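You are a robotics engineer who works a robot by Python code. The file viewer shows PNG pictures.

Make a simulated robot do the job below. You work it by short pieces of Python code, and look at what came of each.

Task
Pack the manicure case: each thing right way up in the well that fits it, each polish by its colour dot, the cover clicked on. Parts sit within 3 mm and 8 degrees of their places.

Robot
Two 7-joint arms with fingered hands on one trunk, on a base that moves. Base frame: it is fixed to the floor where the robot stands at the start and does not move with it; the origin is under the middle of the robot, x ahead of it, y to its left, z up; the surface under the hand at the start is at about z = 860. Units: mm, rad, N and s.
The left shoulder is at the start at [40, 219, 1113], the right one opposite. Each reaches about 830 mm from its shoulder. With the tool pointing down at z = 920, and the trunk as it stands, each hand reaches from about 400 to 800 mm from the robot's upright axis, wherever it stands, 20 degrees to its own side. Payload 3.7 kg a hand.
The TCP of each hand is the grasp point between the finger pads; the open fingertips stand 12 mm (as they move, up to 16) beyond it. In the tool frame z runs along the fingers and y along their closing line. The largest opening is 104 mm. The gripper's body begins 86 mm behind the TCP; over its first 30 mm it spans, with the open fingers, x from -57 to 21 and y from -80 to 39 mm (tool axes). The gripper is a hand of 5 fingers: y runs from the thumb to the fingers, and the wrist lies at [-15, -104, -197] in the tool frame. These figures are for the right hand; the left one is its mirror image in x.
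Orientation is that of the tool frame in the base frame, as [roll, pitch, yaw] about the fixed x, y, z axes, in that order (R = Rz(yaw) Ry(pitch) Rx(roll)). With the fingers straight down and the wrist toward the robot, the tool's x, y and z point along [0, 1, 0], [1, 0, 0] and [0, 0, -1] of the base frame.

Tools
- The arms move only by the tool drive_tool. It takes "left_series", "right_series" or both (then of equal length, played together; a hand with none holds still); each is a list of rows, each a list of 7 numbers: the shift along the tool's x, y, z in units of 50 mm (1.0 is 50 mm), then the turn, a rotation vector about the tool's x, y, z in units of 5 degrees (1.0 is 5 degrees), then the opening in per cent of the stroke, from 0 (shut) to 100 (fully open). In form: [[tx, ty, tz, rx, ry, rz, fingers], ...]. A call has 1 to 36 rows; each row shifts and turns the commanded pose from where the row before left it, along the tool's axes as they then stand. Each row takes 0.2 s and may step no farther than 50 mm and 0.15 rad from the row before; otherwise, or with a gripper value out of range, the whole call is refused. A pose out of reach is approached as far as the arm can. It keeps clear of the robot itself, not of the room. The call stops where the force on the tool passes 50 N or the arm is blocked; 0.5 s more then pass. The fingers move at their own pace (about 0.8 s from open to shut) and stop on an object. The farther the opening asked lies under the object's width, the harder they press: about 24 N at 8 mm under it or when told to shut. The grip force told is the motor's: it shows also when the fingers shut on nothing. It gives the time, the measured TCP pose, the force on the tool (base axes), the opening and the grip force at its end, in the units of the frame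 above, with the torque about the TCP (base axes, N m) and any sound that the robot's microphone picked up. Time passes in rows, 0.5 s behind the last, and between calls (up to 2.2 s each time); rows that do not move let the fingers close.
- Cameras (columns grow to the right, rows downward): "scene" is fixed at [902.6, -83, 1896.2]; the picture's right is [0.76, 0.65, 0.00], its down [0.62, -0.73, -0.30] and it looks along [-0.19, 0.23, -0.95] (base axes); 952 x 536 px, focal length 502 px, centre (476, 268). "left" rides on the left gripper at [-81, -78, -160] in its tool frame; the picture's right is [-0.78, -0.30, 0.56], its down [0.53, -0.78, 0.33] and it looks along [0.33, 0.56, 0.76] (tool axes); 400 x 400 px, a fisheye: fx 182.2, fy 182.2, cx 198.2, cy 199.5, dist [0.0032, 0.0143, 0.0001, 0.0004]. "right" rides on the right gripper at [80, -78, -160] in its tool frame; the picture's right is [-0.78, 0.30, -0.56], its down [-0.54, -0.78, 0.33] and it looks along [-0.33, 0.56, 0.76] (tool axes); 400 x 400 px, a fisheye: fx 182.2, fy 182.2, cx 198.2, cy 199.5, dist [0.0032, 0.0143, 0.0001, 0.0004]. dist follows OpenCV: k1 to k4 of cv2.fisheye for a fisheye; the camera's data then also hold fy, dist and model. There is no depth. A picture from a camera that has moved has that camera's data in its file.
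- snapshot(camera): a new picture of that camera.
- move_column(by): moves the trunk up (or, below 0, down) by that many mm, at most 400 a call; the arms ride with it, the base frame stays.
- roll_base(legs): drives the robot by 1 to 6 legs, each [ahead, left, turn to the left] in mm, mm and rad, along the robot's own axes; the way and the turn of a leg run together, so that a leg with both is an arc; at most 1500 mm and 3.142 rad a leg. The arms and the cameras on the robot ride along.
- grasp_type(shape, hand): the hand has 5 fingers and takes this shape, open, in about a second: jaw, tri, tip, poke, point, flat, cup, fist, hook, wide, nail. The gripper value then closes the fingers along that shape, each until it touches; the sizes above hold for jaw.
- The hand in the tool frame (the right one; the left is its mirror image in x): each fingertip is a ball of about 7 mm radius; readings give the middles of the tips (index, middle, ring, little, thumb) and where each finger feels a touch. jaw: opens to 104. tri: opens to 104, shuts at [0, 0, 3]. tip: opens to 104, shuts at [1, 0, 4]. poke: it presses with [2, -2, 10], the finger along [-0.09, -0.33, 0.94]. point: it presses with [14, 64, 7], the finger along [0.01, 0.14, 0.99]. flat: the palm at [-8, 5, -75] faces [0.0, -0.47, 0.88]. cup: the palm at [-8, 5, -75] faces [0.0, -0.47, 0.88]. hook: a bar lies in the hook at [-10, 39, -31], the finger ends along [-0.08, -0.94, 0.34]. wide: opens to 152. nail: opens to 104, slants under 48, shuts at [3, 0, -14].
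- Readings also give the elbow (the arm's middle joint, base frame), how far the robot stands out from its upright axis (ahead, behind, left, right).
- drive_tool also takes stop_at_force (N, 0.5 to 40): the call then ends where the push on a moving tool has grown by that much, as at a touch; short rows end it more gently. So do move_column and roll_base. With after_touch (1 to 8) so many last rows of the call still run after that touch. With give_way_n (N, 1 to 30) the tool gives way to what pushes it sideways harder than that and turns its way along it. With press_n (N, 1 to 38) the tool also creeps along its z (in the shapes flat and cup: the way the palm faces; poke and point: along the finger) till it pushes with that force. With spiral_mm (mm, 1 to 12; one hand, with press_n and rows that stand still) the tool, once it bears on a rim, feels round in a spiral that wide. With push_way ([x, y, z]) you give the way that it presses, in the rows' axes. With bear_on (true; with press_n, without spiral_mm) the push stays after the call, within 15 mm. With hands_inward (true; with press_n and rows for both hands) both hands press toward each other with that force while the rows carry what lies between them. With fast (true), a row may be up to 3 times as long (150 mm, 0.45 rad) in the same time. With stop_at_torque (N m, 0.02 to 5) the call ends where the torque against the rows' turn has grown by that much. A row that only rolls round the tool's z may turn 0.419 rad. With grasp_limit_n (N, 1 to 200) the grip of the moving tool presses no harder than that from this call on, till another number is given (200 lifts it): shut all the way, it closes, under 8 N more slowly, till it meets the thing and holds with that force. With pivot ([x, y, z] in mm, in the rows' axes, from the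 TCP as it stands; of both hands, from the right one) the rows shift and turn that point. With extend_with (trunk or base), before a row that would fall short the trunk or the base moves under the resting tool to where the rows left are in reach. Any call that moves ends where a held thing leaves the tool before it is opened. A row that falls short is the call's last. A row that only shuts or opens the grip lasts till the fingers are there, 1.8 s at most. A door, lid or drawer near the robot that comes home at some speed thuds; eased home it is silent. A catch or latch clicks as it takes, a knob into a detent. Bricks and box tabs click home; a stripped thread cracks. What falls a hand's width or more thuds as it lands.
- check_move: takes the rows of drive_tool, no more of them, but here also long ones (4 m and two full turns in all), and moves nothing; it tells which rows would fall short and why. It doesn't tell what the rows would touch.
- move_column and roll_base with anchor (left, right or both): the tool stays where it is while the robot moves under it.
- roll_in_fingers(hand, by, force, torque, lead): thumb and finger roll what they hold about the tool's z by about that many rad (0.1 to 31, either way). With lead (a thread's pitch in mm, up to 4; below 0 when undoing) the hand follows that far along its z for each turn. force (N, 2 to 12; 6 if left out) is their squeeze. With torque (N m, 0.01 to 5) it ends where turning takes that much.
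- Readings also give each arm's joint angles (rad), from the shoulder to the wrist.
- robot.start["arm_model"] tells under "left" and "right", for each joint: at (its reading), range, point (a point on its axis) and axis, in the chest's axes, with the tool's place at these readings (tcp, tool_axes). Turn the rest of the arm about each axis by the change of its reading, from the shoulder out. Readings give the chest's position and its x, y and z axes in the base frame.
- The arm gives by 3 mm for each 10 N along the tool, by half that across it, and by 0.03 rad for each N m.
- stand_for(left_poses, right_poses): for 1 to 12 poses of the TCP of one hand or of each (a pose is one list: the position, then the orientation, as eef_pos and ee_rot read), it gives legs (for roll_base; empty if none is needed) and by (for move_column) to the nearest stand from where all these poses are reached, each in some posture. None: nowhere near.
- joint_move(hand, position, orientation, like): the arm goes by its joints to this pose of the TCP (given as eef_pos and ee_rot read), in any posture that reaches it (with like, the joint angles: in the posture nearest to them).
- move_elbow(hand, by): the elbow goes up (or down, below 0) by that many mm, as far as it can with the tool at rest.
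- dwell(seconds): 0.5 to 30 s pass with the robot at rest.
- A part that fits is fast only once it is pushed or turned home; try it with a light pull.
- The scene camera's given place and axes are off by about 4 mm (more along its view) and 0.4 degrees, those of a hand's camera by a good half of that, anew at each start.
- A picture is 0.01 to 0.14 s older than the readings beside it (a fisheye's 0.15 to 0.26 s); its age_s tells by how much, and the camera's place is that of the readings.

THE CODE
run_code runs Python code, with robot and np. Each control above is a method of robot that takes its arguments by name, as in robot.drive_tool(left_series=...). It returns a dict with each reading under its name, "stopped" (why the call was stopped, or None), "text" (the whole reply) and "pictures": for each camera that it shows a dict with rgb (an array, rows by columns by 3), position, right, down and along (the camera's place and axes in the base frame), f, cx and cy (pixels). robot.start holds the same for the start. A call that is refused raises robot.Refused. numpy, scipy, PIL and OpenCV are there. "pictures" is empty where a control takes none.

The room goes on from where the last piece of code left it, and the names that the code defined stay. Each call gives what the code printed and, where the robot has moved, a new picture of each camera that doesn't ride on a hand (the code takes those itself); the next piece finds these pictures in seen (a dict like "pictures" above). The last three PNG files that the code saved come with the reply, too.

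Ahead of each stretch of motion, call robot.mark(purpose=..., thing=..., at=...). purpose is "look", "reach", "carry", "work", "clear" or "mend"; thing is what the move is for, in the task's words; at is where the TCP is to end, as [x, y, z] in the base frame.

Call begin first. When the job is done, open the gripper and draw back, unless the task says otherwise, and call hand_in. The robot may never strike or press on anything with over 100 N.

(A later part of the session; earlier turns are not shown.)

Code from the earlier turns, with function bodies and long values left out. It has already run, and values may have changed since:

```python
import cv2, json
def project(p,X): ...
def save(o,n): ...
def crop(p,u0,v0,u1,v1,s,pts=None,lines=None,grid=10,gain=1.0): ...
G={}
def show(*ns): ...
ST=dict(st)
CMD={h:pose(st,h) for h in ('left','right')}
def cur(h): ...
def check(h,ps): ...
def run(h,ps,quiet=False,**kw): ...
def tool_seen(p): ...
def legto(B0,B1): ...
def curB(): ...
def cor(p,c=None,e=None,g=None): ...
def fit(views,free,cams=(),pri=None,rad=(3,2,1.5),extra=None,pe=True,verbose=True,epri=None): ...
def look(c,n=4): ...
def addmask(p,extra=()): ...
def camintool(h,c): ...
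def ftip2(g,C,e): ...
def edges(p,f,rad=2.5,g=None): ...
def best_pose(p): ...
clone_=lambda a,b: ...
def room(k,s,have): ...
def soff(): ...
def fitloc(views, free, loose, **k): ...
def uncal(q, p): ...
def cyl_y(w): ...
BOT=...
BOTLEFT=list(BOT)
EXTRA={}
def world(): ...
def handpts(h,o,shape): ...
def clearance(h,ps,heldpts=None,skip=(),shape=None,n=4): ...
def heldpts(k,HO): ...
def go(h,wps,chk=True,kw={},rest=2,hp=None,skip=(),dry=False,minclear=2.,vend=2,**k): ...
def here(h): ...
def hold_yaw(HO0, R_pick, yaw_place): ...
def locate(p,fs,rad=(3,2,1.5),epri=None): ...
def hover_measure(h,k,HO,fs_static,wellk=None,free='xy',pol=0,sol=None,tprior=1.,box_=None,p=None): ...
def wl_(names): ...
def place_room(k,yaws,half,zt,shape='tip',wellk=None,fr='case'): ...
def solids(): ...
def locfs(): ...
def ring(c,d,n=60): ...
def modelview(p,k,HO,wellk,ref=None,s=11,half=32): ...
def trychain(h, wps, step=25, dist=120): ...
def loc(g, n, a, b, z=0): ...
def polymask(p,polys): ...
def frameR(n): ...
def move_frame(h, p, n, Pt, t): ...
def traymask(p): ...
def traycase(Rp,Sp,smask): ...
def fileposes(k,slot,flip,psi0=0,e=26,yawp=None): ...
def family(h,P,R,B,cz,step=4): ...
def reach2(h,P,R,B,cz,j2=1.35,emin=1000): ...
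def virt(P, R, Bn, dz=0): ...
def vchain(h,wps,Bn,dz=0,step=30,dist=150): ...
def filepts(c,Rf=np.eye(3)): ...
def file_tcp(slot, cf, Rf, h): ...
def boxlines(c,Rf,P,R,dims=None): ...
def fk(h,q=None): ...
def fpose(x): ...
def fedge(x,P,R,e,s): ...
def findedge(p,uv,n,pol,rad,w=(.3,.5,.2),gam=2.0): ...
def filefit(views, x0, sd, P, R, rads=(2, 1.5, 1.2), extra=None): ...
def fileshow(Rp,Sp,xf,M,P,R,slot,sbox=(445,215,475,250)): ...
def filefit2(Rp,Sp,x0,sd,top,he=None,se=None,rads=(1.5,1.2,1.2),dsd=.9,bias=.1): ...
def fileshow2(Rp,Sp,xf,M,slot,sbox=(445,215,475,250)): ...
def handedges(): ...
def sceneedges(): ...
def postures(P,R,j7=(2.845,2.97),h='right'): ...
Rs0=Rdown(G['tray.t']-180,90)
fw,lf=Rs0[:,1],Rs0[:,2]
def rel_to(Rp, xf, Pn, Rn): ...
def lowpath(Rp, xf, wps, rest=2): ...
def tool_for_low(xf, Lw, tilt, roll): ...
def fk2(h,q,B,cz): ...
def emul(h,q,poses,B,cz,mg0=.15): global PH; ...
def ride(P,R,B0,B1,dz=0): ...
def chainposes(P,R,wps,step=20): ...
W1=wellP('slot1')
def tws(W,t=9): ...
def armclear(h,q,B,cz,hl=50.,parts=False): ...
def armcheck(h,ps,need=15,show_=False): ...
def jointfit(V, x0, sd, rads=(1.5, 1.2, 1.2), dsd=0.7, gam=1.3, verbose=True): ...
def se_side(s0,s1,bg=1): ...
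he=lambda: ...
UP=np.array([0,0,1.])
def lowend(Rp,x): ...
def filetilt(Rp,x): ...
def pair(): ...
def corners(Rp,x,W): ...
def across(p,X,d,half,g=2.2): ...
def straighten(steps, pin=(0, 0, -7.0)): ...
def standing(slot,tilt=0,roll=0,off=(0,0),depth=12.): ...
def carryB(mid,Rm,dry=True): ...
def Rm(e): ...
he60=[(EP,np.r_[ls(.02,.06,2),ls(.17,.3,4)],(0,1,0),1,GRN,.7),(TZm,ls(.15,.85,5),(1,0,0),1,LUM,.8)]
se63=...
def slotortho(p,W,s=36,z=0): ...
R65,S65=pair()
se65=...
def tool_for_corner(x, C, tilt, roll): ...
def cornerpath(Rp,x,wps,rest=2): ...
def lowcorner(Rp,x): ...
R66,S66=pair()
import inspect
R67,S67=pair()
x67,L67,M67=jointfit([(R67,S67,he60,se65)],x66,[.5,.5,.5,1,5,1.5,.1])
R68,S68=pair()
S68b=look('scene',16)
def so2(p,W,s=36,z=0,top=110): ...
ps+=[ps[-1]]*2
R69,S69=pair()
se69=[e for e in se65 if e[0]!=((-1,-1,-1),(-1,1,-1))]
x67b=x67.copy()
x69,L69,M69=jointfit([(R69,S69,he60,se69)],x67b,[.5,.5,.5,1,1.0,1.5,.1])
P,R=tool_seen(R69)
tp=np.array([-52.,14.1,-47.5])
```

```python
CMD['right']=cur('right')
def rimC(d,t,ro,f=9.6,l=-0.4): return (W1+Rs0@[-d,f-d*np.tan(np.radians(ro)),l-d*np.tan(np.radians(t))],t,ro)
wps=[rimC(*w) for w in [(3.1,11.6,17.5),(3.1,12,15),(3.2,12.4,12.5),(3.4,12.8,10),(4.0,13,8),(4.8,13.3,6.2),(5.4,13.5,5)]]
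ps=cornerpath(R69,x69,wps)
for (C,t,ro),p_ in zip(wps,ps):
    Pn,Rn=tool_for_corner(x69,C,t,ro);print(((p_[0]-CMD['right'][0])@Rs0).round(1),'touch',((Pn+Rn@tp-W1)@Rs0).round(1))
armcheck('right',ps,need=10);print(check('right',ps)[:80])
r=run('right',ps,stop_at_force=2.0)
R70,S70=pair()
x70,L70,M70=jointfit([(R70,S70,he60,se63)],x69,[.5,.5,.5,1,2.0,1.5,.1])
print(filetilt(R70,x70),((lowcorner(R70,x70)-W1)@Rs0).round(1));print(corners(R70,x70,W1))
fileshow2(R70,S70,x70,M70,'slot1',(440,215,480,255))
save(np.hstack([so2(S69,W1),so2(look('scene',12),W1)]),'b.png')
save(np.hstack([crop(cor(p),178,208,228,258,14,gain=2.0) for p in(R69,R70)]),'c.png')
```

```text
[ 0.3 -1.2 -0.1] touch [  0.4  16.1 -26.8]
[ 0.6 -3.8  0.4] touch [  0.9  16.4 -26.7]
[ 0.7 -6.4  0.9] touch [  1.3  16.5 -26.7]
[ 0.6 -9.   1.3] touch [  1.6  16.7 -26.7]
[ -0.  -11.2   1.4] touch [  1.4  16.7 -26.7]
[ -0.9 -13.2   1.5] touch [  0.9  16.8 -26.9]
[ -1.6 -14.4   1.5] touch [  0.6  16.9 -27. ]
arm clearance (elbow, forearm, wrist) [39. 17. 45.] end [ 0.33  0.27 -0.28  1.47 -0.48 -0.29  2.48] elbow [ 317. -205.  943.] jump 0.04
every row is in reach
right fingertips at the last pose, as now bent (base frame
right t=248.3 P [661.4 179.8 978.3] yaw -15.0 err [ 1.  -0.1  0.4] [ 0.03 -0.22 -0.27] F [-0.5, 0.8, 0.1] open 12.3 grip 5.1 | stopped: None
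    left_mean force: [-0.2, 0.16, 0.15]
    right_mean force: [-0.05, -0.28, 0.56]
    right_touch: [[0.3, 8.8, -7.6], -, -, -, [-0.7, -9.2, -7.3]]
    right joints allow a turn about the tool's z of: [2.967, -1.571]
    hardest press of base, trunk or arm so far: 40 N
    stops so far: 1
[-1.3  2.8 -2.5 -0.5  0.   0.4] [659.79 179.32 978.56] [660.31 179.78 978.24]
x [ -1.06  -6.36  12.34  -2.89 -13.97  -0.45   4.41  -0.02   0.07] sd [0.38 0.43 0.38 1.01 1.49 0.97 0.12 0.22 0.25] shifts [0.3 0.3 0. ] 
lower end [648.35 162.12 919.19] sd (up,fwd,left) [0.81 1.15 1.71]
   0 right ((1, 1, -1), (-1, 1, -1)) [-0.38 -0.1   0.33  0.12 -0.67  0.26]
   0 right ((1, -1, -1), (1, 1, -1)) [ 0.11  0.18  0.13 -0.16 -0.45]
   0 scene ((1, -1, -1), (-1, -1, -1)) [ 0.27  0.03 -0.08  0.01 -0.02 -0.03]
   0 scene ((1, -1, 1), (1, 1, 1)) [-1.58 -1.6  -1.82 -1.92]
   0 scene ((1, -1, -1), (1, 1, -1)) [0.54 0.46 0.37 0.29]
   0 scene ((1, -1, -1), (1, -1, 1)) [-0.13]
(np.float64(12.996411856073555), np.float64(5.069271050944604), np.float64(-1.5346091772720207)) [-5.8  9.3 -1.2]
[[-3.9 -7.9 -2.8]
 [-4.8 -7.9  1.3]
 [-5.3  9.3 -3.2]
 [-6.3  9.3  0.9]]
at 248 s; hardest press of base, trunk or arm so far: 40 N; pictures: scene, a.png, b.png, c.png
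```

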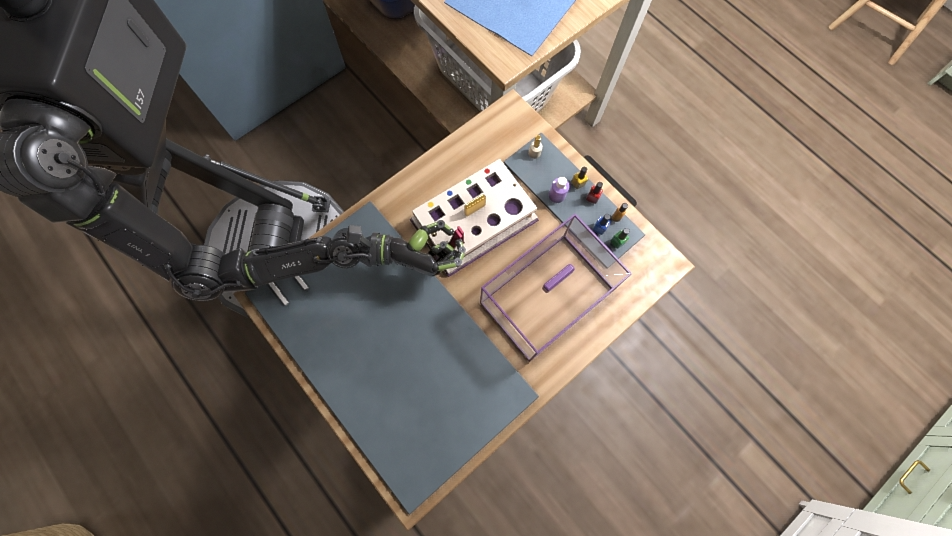

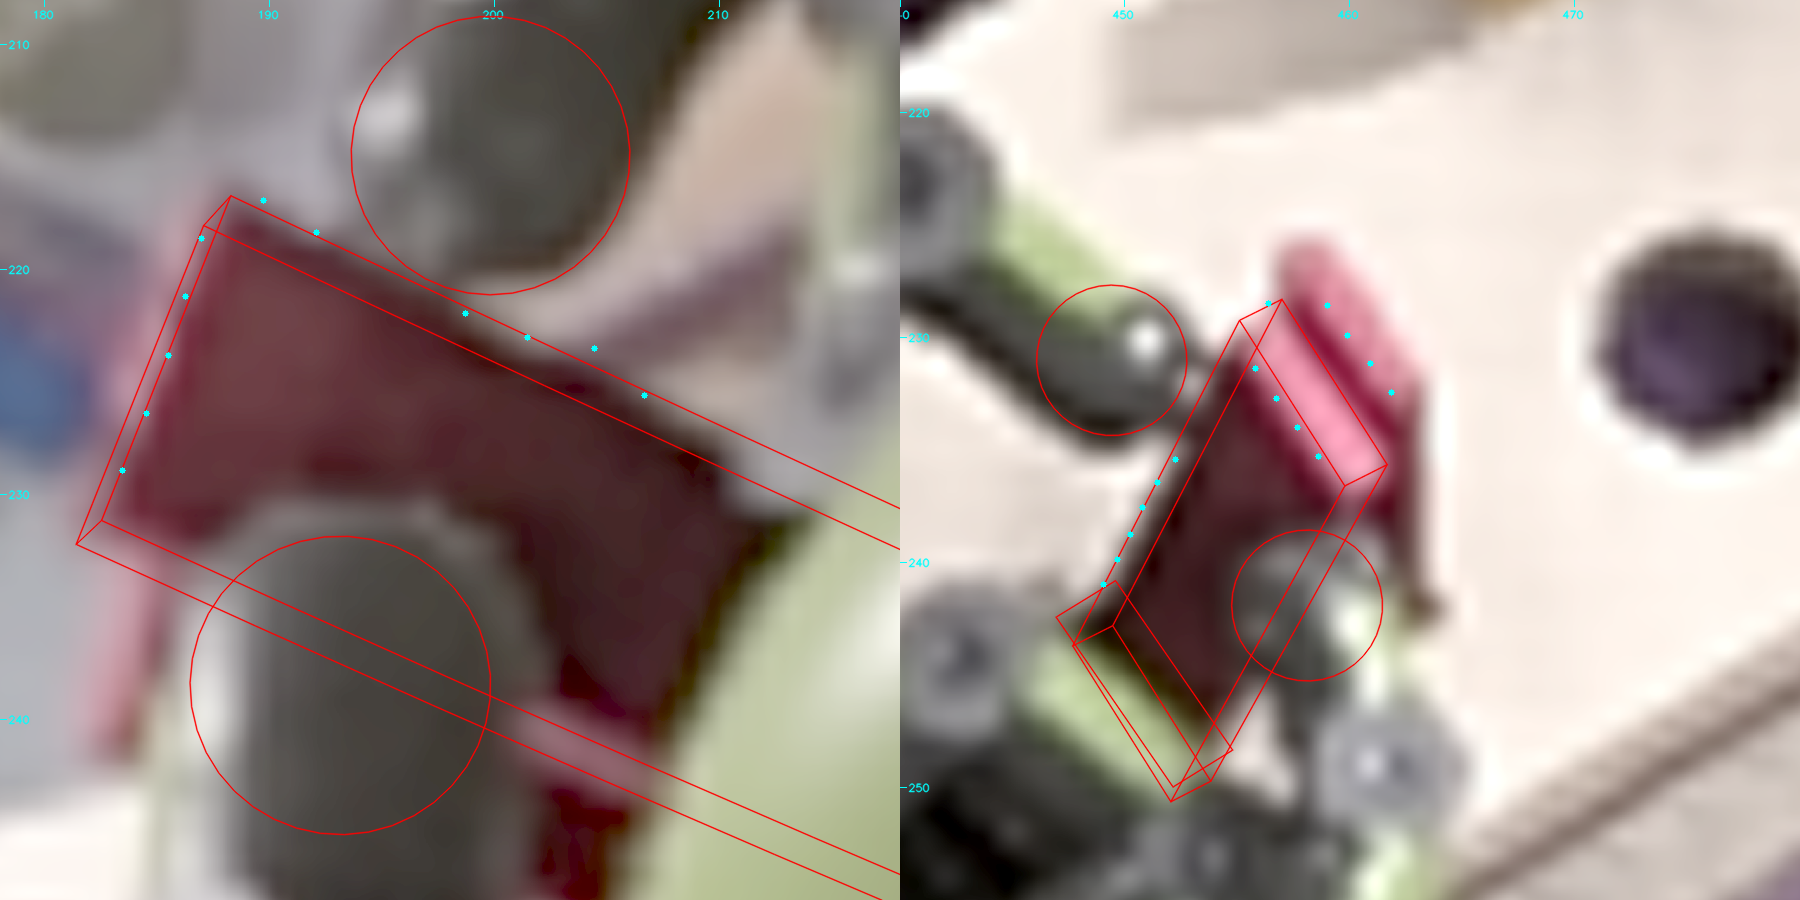

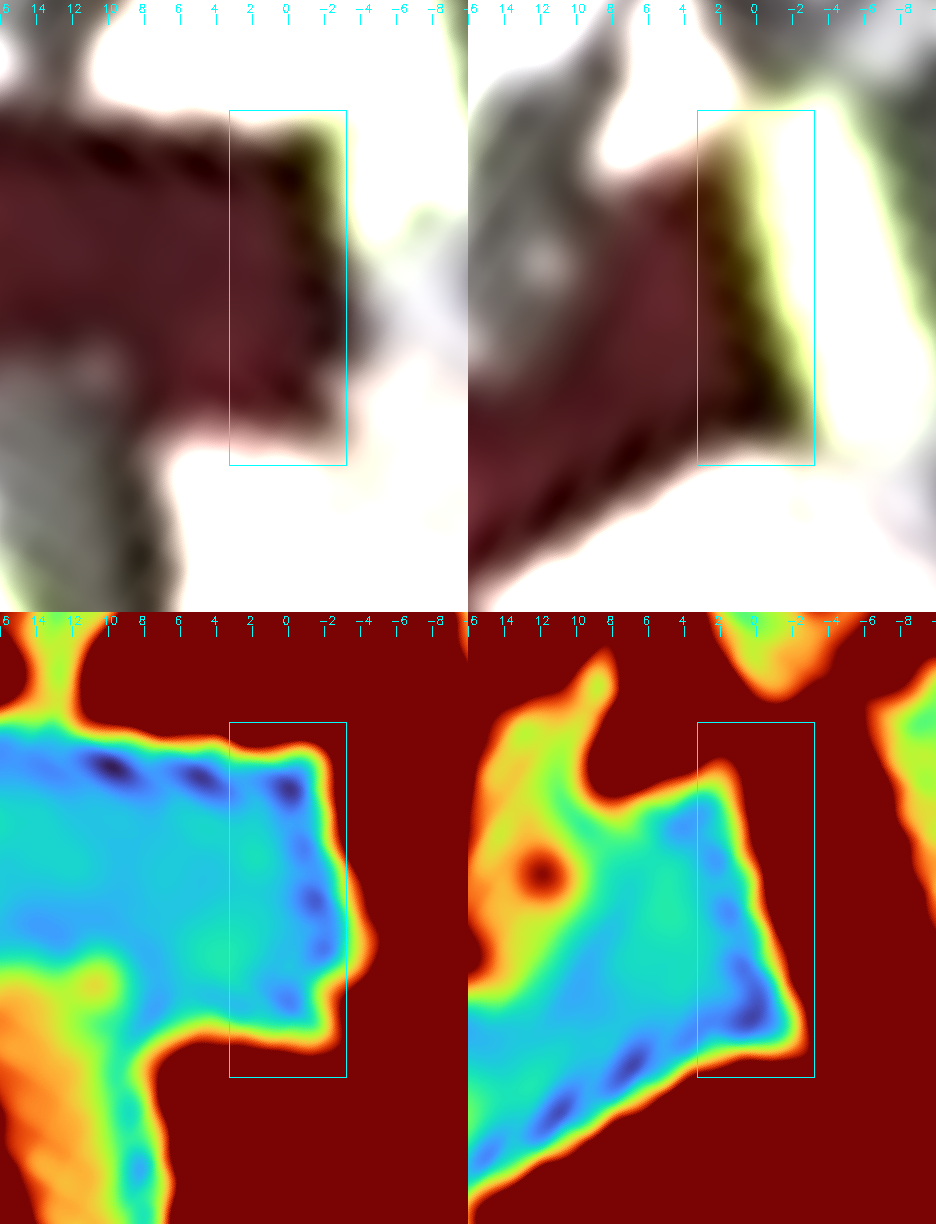

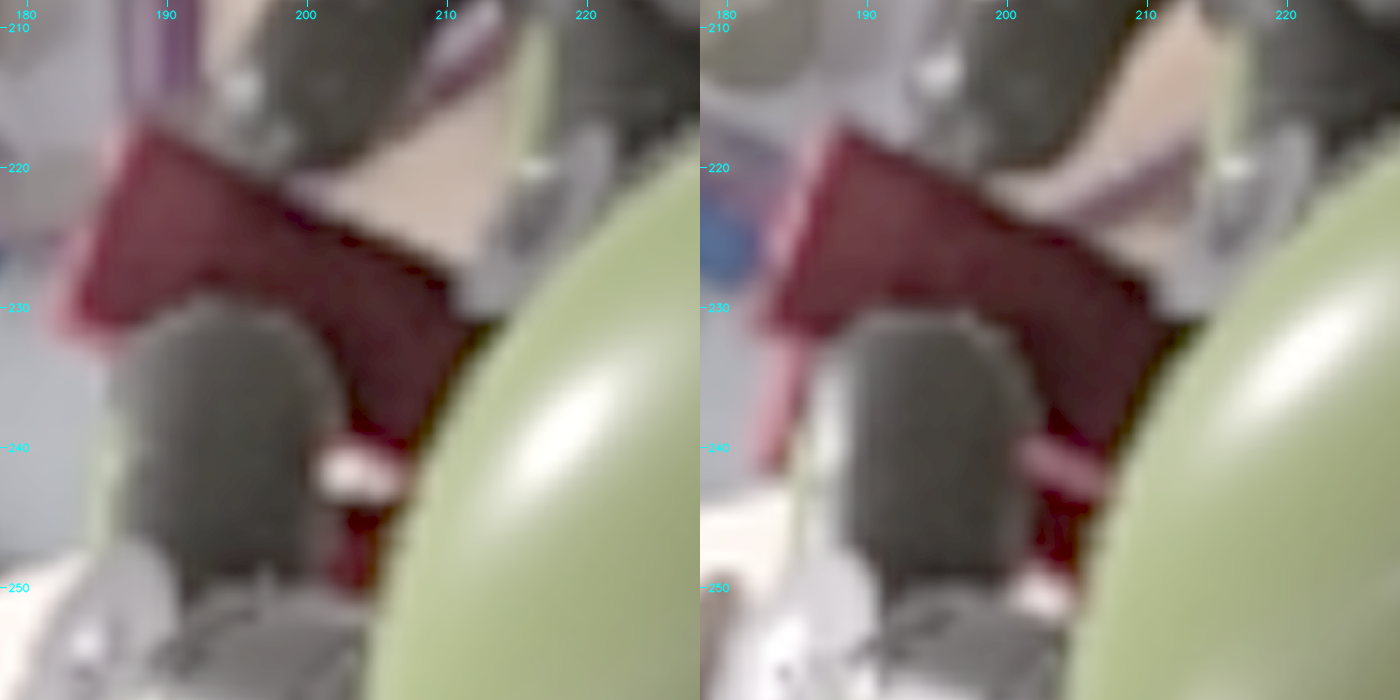

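```python
ps=straighten([(1.5,0.2,0,0,0),(3.5,0.6,0.1,0,0),(5.5,1.6,0.2,0,0.3),(7.5,2.6,0.5,0,0.6),(9.5,3.4,0.9,0,1.0),(11.5,3.9,1.3,0,1.3),(13.2,4.2,1.6,0,1.5)]);ps+=[ps[-1]]*2
armcheck('right',ps,need=10);print(check('right',ps)[:30])
r=run('right',ps,stop_at_force=2.0)
R71,S71=pair()
x70b=x70.copy();x70b[4]=-1.5
x71,L71,M71=jointfit([(R71,S71,he60,se63)],x70b,[.5,.5,.5,1,2.0,1.5,.1])
print(filetilt(R71,x71),((lowcorner(R71,x71)-W1)@Rs0).round(1));print(corners(R71,x71,W1))
fileshow2(R71,S71,x71,M71,'slot1',(435,215,475,255))
save(np.hstack([crop(cor(p),178,208,228,258,14,gain=2.0) for p in(R70,R71)]),'c.png')
```

```text
arm clearance (elbow, forearm, wrist) [39. 13. 38.] end [ 0.29  0.28 -0.26  1.5  -0.55 -0.26  2.51] elbow [ 309. -214.  939.] jump 0.01
every row is in reach
right fi
right t=250.3 P [656.  167.7 973.5] yaw -14.6 err [-0.2  0.1 -0.6] [-0.11 -0.04  0.33] F [-0.7, -0.3, 0.7] open 0.0 grip 0.1 | stopped: stopped in row 8 (right hand): the held thing left the tool; the commanded pose is now the measured one
    right joints allow a turn about the tool's z of: [3.142, -1.745]
    hardest press of base, trunk or arm so far: 40 N
    stops so far: 1
    stopped in row 8 (right hand): the held thing left the tool; the commanded pose is now the measured one
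[-0.4  3.9 -1.8 -0.6 -0.6  0.6] [655.24 167.93 975.44] [654.91 167.68 973.44]
x [-1.42 -6.23 11.   -2.65 -3.33 -0.62  4.38  0.39 -0.82] sd [0.63 0.5  0.95 1.02 1.7  1.38 0.1  0.32 0.69] shifts [-0.1  1.5  0.2] 
lower end [647.82 162.27 913.32] sd (up,fwd,left) [1.2  1.89 1.76]
   0 right ((1, 1, -1), (-1, 1, -1)) [0.27 0.06]
   0 right ((1, -1, -1), (1, 1, -1)) [0.51 0.53 0.35 0.46 0.01]
   0 scene ((1, -1, -1), (-1, -1, -1)) [ 0.55 -0.02 -0.1  -0.06]
   0 scene ((1, -1, 1), (1, 1, 1)) [ 0.31  0.14  0.21 -0.03]
   0 scene ((1, -1, -1), (1, 1, -1)) [-0.14 -0.08 -0.03 -0.68]
   0 scene ((1, -1, -1), (1, -1, 1)) [-1.28]
(np.float64(2.4354600321703943), np.float64(3.424812094588497), np.float64(-0.9351668646180112)) [-11.5   8.8  -1.1]
[[-10.3  -8.5  -2.9]
 [-10.5  -8.5   1.3]
 [-11.4   8.7  -3.2]
 [-11.5   8.8   1. ]]
at 250 s; hardest press of base, trunk or arm so far: 40 N; pictures: scene, a.png, c.png
```

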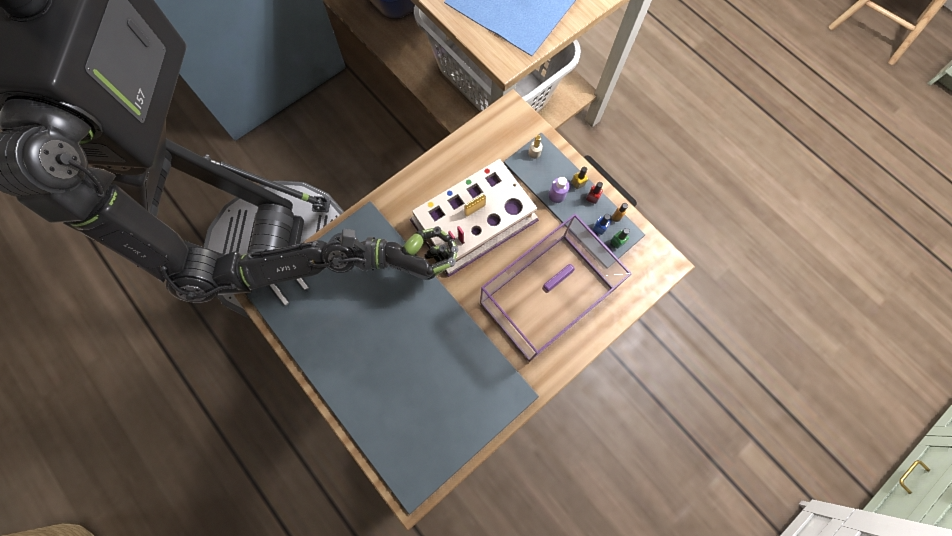

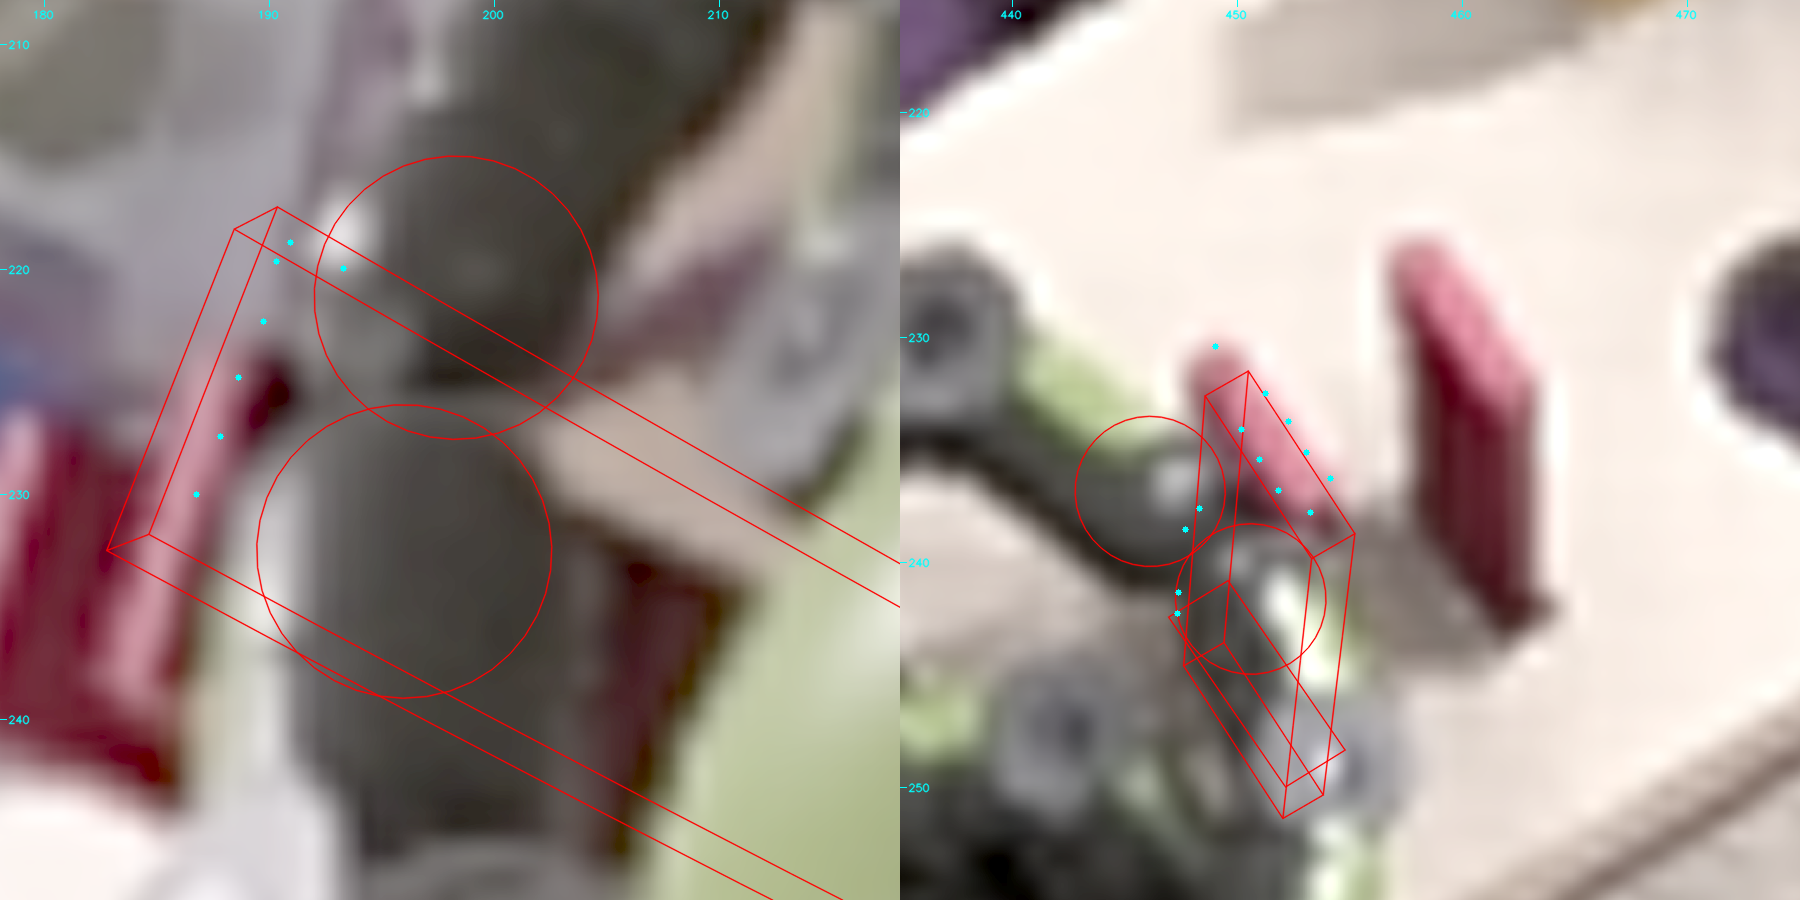

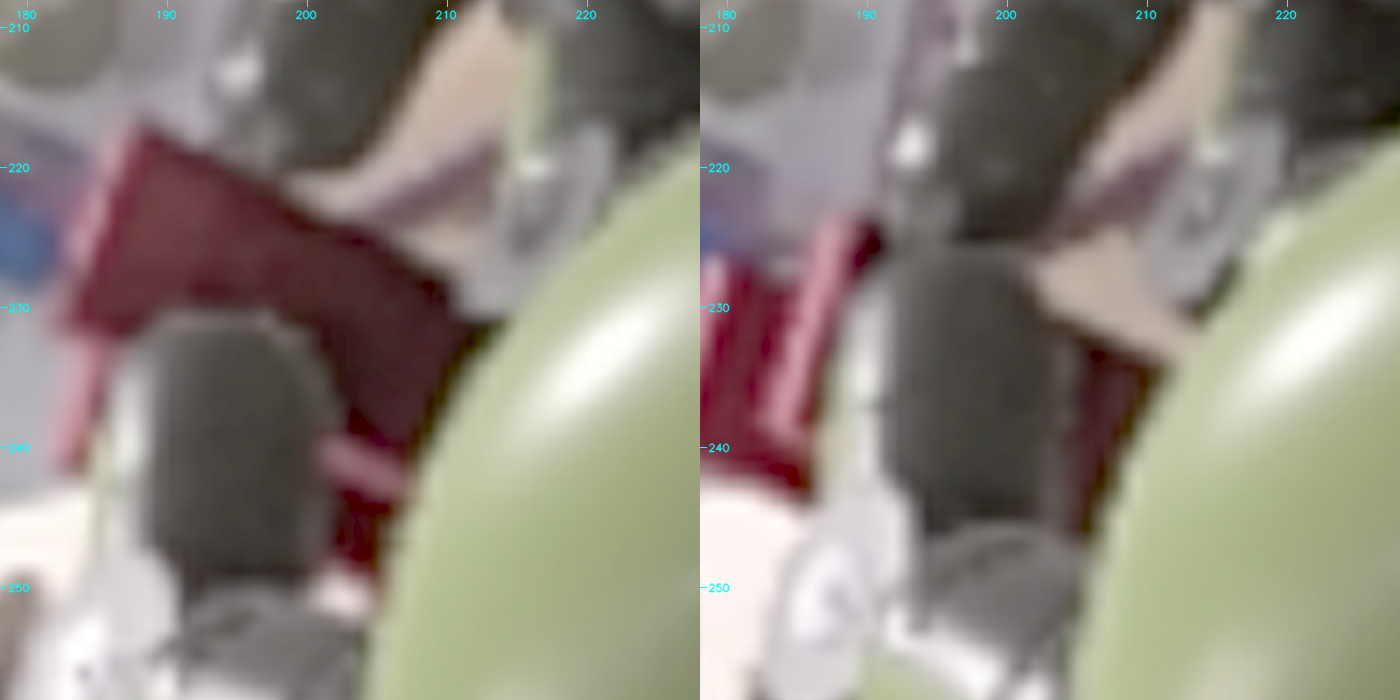

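```python
qs=cor(S71);qr=cor(R71)
a=crop(qs,435,215,475,255,22.5,gain=1.4,lines=standing('slot1')+standing('slot2'))
b=crop(qr,168,208,218,258,18,gain=2.0,lines=standing('slot1')+standing('slot2'))
save(np.hstack([a,b]),'a.png')
P,R=tool_seen(R71);print('tips (up,fwd,left)',((P+np.array(ST['right_fingertips'])@R.T-W1)@Rs0).round(1))
print(ST['right_joint angles'],ST['right_elbow'] if 'right_elbow' in ST else [k for k in ST if 'elbow' in k])
```

```text
tips (up,fwd,left) [[ 54.1  11.4  -6.6]
 [ 42.7   2.2 -40.4]
 [ 25.3  -1.4 -48.8]
 [ 14.5  -2.2 -55.5]
 [ 54.   -1.8  -8.5]]
[0.298, 0.274, -0.257, 1.491, -0.513, -0.253, 2.477] [309.7, -215.3, 938.7]
at 250 s; hardest press of base, trunk or arm so far: 40 N; pictures: a.png
```

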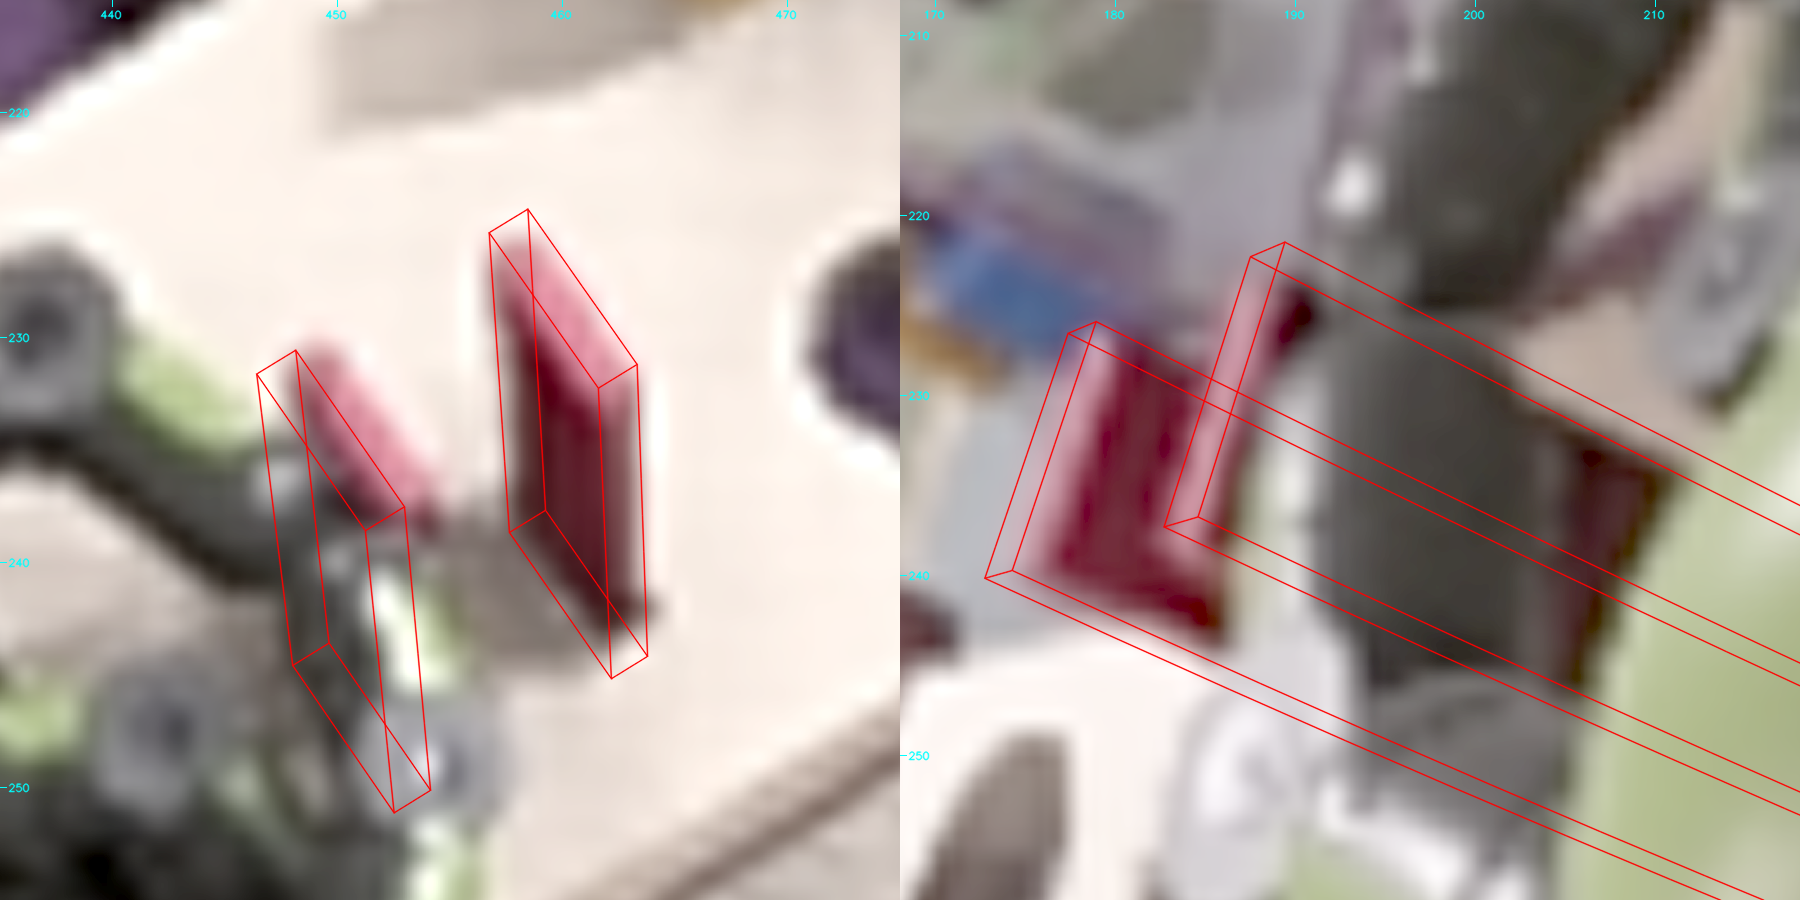

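```python
P0=here('right')[0]
robot.mark(purpose='clear',thing='second nail file',at=(P0-lf*30+UP*24).tolist())
ps=straighten([(0.9,0,0,0,0),(1.8,0,0,0,0),(2.8,0,0,0,0),(4,-0.3,0,0,0),(6,-1,0,0,0),(10,-4,0,0,0),(17,-10,0,0,0),(25,-18,0,0,0),(30,-24,0,0,0)]);ps+=[ps[-1]]
armcheck('right',ps,need=10);print(check('right',ps)[:30])
r=run('right',ps)
R72,S72=pair()
qs=cor(S72);qr=cor(R72)
a=crop(qs,435,215,475,255,22.5,gain=1.4,lines=standing('slot1')+standing('slot2'))
b=crop(qr,158,208,218,268,15,gain=2.0,lines=standing('slot1')+standing('slot2'))
save(np.hstack([a,b]),'a.png')
```

```text
arm clearance (elbow, forearm, wrist) [40. 13. 38.] end [ 0.24  0.39 -0.27  1.65 -0.42 -0.35  2.48] elbow [ 315. -253.  944.] jump 0.05
every row is in reach
right fi
right t=252.5 P [647.8 139.  998.8] yaw -14.6 err [0.2 0.1 1.3] [0.04 0.11 0.06] F [0.7, 0.7, 0.5] open 0.0 grip 4.8 | stopped: None
    right joints allow a turn about the tool's z of: [3.316, -5.585]
    hardest press of base, trunk or arm so far: 40 N
    stops so far: 1
[-1.   3.3 -0.9  0.4  0.7  2.2] [647.07 140.13 997.76] [646.71 138.98 998.74]
at 253 s; hardest press of base, trunk or arm so far: 40 N; pictures: scene, a.png
```

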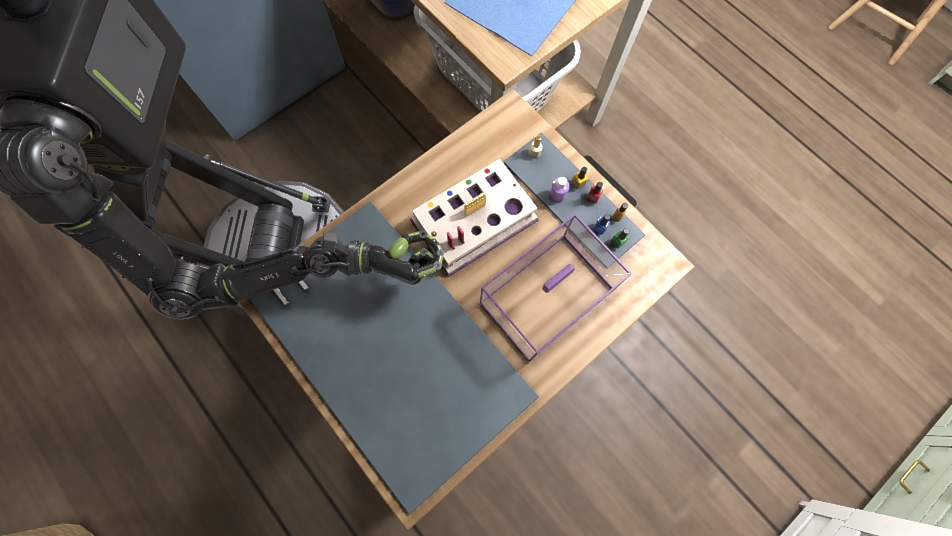

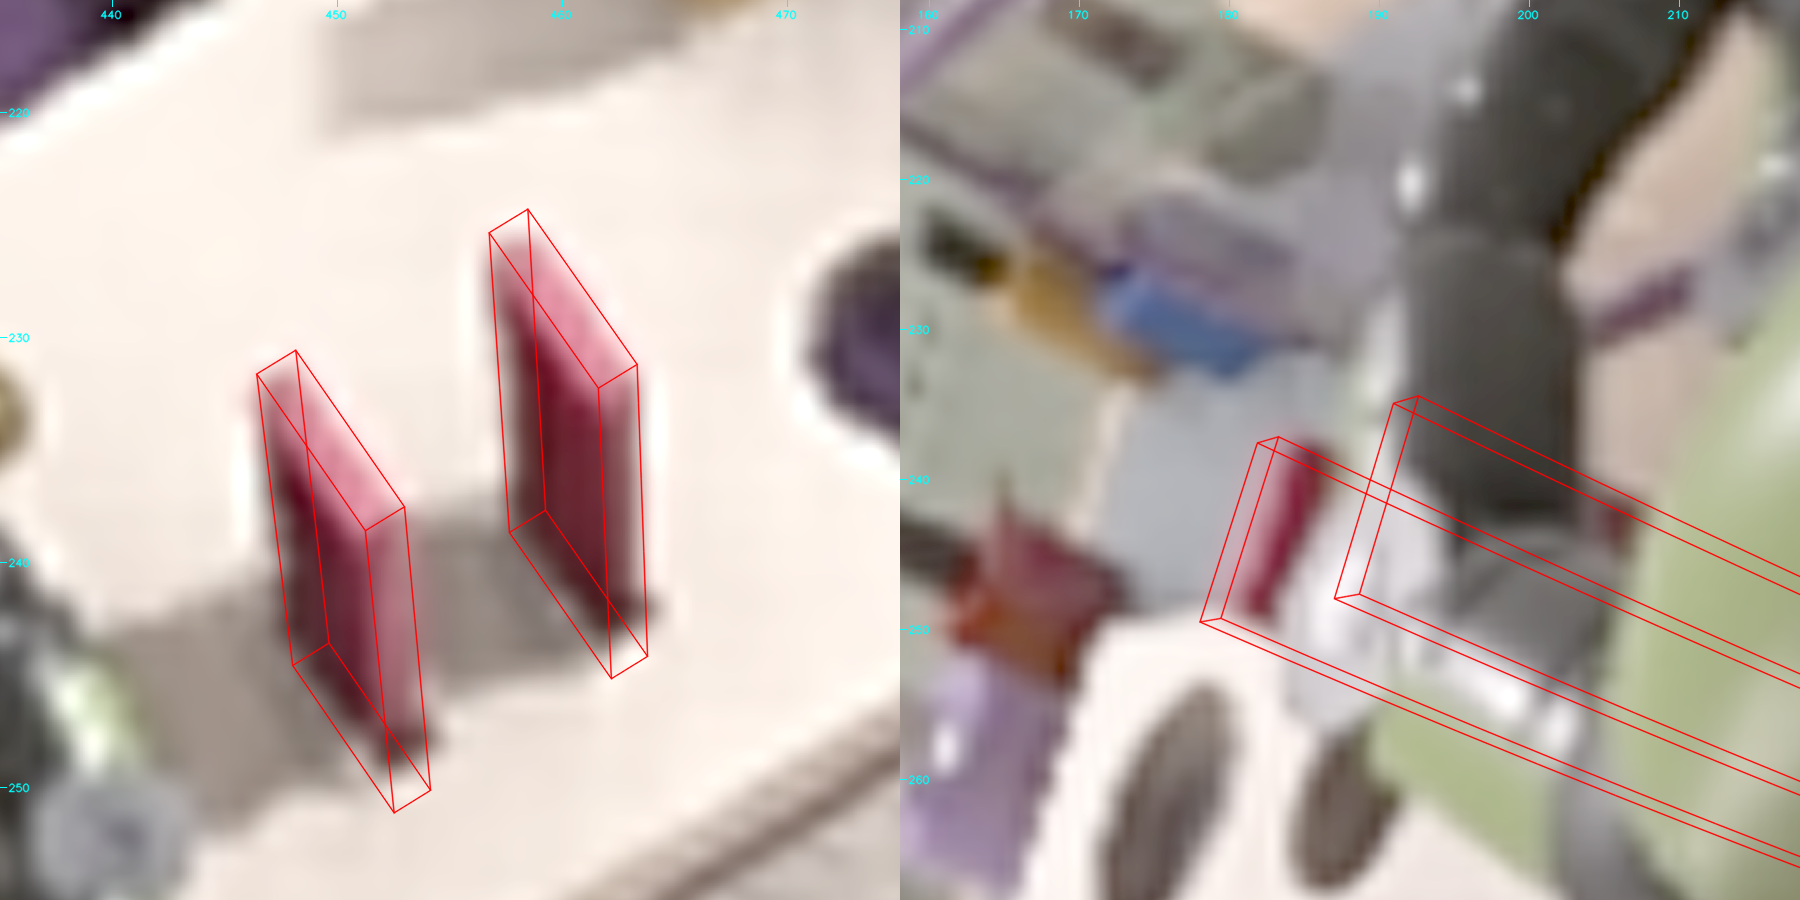

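```python
print(BOT,BOTLEFT);print(EXTRA['fileAP'])
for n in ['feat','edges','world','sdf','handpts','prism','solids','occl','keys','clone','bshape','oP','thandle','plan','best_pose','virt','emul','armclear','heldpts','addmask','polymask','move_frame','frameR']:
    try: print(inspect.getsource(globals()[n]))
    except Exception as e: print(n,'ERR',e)
S73=look('scene',16)
save(crop(cor(S73),500,120,650,265,9,gain=1.3),'a.png')
```

```text
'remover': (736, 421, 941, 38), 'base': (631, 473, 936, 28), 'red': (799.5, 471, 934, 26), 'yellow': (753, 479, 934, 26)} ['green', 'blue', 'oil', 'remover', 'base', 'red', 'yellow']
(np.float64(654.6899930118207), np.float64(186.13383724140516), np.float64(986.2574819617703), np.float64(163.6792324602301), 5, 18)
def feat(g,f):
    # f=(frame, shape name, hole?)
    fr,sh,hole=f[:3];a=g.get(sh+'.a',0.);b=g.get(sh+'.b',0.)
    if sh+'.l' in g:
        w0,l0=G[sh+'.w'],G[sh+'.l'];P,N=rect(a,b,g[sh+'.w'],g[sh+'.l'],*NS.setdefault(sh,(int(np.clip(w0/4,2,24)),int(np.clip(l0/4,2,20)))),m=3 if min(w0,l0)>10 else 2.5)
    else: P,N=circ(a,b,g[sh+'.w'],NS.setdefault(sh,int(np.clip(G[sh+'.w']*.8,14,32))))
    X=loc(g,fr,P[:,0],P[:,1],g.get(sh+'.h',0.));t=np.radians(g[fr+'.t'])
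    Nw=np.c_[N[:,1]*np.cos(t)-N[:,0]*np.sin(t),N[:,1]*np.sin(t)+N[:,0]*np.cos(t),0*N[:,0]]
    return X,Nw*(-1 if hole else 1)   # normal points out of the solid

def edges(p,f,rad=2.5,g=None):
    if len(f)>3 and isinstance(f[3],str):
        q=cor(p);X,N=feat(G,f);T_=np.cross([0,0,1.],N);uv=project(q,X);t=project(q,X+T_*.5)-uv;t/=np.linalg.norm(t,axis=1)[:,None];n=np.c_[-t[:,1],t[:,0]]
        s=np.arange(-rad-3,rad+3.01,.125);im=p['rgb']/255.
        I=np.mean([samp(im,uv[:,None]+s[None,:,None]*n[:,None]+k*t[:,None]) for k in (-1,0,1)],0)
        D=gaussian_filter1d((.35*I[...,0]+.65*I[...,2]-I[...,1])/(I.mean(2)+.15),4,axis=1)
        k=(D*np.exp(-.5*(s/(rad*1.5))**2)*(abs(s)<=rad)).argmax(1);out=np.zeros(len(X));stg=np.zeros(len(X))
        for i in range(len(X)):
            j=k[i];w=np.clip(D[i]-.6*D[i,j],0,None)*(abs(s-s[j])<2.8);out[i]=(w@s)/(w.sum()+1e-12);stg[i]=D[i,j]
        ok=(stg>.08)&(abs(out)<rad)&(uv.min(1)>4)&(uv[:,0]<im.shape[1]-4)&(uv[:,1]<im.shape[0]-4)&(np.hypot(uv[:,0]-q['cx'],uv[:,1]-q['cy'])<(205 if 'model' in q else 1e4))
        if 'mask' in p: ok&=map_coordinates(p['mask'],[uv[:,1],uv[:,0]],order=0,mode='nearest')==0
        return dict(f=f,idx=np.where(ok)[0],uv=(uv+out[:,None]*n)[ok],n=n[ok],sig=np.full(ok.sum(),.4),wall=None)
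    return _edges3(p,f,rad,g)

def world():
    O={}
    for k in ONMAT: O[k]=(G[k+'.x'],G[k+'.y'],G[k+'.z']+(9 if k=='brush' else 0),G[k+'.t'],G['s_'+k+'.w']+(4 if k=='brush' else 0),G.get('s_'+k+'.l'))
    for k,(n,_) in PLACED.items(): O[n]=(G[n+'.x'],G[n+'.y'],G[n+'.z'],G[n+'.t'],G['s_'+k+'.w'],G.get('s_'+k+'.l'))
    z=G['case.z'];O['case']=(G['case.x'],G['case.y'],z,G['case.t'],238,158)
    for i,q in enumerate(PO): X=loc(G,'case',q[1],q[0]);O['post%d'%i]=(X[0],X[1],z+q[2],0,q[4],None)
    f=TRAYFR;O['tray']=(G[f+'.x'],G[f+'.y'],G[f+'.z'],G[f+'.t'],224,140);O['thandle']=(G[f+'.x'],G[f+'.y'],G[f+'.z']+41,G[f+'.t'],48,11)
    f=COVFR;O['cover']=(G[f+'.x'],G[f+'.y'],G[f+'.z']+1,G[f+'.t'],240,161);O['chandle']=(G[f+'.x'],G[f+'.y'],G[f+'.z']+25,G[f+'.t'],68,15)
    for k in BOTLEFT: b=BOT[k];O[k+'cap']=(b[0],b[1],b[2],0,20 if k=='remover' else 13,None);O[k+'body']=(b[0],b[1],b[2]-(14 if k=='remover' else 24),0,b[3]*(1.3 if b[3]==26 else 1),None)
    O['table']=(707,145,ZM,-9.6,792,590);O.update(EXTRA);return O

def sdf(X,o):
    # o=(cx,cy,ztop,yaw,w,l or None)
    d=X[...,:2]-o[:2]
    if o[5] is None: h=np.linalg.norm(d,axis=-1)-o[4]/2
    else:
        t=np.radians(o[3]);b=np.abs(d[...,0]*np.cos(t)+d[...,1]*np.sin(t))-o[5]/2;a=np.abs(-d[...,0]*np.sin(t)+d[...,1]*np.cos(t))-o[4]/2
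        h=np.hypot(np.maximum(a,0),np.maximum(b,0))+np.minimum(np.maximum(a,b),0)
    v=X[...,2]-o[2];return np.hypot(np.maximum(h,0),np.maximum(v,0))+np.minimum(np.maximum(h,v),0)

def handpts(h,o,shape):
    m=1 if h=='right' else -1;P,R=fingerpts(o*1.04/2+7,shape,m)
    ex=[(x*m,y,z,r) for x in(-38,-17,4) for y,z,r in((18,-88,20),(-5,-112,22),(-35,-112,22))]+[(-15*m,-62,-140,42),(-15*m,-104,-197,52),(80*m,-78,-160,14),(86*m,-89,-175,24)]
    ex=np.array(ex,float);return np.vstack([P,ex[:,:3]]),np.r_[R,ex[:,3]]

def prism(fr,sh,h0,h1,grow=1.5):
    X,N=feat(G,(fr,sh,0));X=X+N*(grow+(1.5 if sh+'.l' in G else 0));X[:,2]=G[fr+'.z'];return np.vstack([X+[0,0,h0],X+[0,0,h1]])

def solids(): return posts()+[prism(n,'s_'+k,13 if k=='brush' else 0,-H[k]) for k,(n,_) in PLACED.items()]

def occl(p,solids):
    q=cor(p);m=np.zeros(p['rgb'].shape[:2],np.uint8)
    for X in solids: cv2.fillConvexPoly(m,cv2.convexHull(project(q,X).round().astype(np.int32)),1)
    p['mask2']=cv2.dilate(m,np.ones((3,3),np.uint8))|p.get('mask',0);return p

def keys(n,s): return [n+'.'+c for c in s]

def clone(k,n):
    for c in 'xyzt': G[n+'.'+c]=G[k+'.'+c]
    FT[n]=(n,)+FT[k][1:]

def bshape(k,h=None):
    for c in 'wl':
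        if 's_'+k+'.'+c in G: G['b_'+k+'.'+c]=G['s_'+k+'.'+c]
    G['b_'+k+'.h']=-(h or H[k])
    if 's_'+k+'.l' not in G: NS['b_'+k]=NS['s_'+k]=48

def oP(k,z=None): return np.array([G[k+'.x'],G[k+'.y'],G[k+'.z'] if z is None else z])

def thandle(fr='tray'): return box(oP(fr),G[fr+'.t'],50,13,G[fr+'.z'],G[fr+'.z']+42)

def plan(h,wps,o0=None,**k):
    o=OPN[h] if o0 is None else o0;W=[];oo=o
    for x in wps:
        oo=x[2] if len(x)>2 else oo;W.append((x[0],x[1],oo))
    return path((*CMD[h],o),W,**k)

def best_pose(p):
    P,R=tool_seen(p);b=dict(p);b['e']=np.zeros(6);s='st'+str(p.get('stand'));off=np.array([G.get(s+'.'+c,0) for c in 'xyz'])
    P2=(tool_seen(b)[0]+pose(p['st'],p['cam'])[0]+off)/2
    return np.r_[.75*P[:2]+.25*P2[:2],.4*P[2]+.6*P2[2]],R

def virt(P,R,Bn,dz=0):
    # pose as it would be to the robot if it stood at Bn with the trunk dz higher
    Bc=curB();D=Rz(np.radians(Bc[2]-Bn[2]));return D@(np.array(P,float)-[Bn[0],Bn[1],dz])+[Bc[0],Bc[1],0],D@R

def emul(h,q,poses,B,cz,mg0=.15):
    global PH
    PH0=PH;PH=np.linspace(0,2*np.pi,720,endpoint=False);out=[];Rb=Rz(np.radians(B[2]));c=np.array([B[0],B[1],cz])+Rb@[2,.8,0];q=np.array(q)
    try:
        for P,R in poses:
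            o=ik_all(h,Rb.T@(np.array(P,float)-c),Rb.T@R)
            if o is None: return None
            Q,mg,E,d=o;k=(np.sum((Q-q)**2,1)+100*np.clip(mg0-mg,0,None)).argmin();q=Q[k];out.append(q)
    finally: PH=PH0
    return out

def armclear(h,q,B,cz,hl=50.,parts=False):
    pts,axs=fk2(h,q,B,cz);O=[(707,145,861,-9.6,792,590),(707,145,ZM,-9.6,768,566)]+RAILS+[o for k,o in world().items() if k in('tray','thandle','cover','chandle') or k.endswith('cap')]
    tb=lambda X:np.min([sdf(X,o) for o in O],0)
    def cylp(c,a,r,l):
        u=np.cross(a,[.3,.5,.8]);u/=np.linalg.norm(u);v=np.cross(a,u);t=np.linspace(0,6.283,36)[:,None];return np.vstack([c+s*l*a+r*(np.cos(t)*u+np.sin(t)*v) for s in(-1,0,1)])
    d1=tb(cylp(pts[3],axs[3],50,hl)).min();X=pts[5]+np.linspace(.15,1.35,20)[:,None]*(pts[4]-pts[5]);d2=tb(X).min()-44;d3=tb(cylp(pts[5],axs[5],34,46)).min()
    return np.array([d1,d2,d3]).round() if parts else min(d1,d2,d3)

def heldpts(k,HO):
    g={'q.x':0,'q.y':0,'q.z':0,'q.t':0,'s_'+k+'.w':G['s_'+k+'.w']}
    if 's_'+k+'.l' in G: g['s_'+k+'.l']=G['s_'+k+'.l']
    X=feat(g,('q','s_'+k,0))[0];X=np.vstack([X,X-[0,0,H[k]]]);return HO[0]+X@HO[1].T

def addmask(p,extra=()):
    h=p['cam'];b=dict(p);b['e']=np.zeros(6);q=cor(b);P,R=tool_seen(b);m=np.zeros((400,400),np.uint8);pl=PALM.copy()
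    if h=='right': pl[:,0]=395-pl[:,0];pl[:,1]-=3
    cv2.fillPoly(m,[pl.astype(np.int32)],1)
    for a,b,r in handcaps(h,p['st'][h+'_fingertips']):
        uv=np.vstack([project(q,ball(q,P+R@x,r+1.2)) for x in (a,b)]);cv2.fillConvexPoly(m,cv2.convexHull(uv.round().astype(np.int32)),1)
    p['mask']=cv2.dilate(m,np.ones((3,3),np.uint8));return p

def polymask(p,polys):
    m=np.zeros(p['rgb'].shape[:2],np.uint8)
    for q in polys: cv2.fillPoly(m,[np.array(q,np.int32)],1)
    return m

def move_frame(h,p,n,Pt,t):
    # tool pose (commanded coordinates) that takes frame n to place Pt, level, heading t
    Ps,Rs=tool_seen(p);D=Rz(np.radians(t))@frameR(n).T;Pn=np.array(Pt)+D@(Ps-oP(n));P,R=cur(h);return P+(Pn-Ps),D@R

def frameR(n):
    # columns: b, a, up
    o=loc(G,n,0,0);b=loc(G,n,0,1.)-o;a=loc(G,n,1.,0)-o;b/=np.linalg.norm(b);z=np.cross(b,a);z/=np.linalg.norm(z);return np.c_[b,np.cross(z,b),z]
at 253 s; hardest press of base, trunk or arm so far: 40 N; pictures: a.png
```

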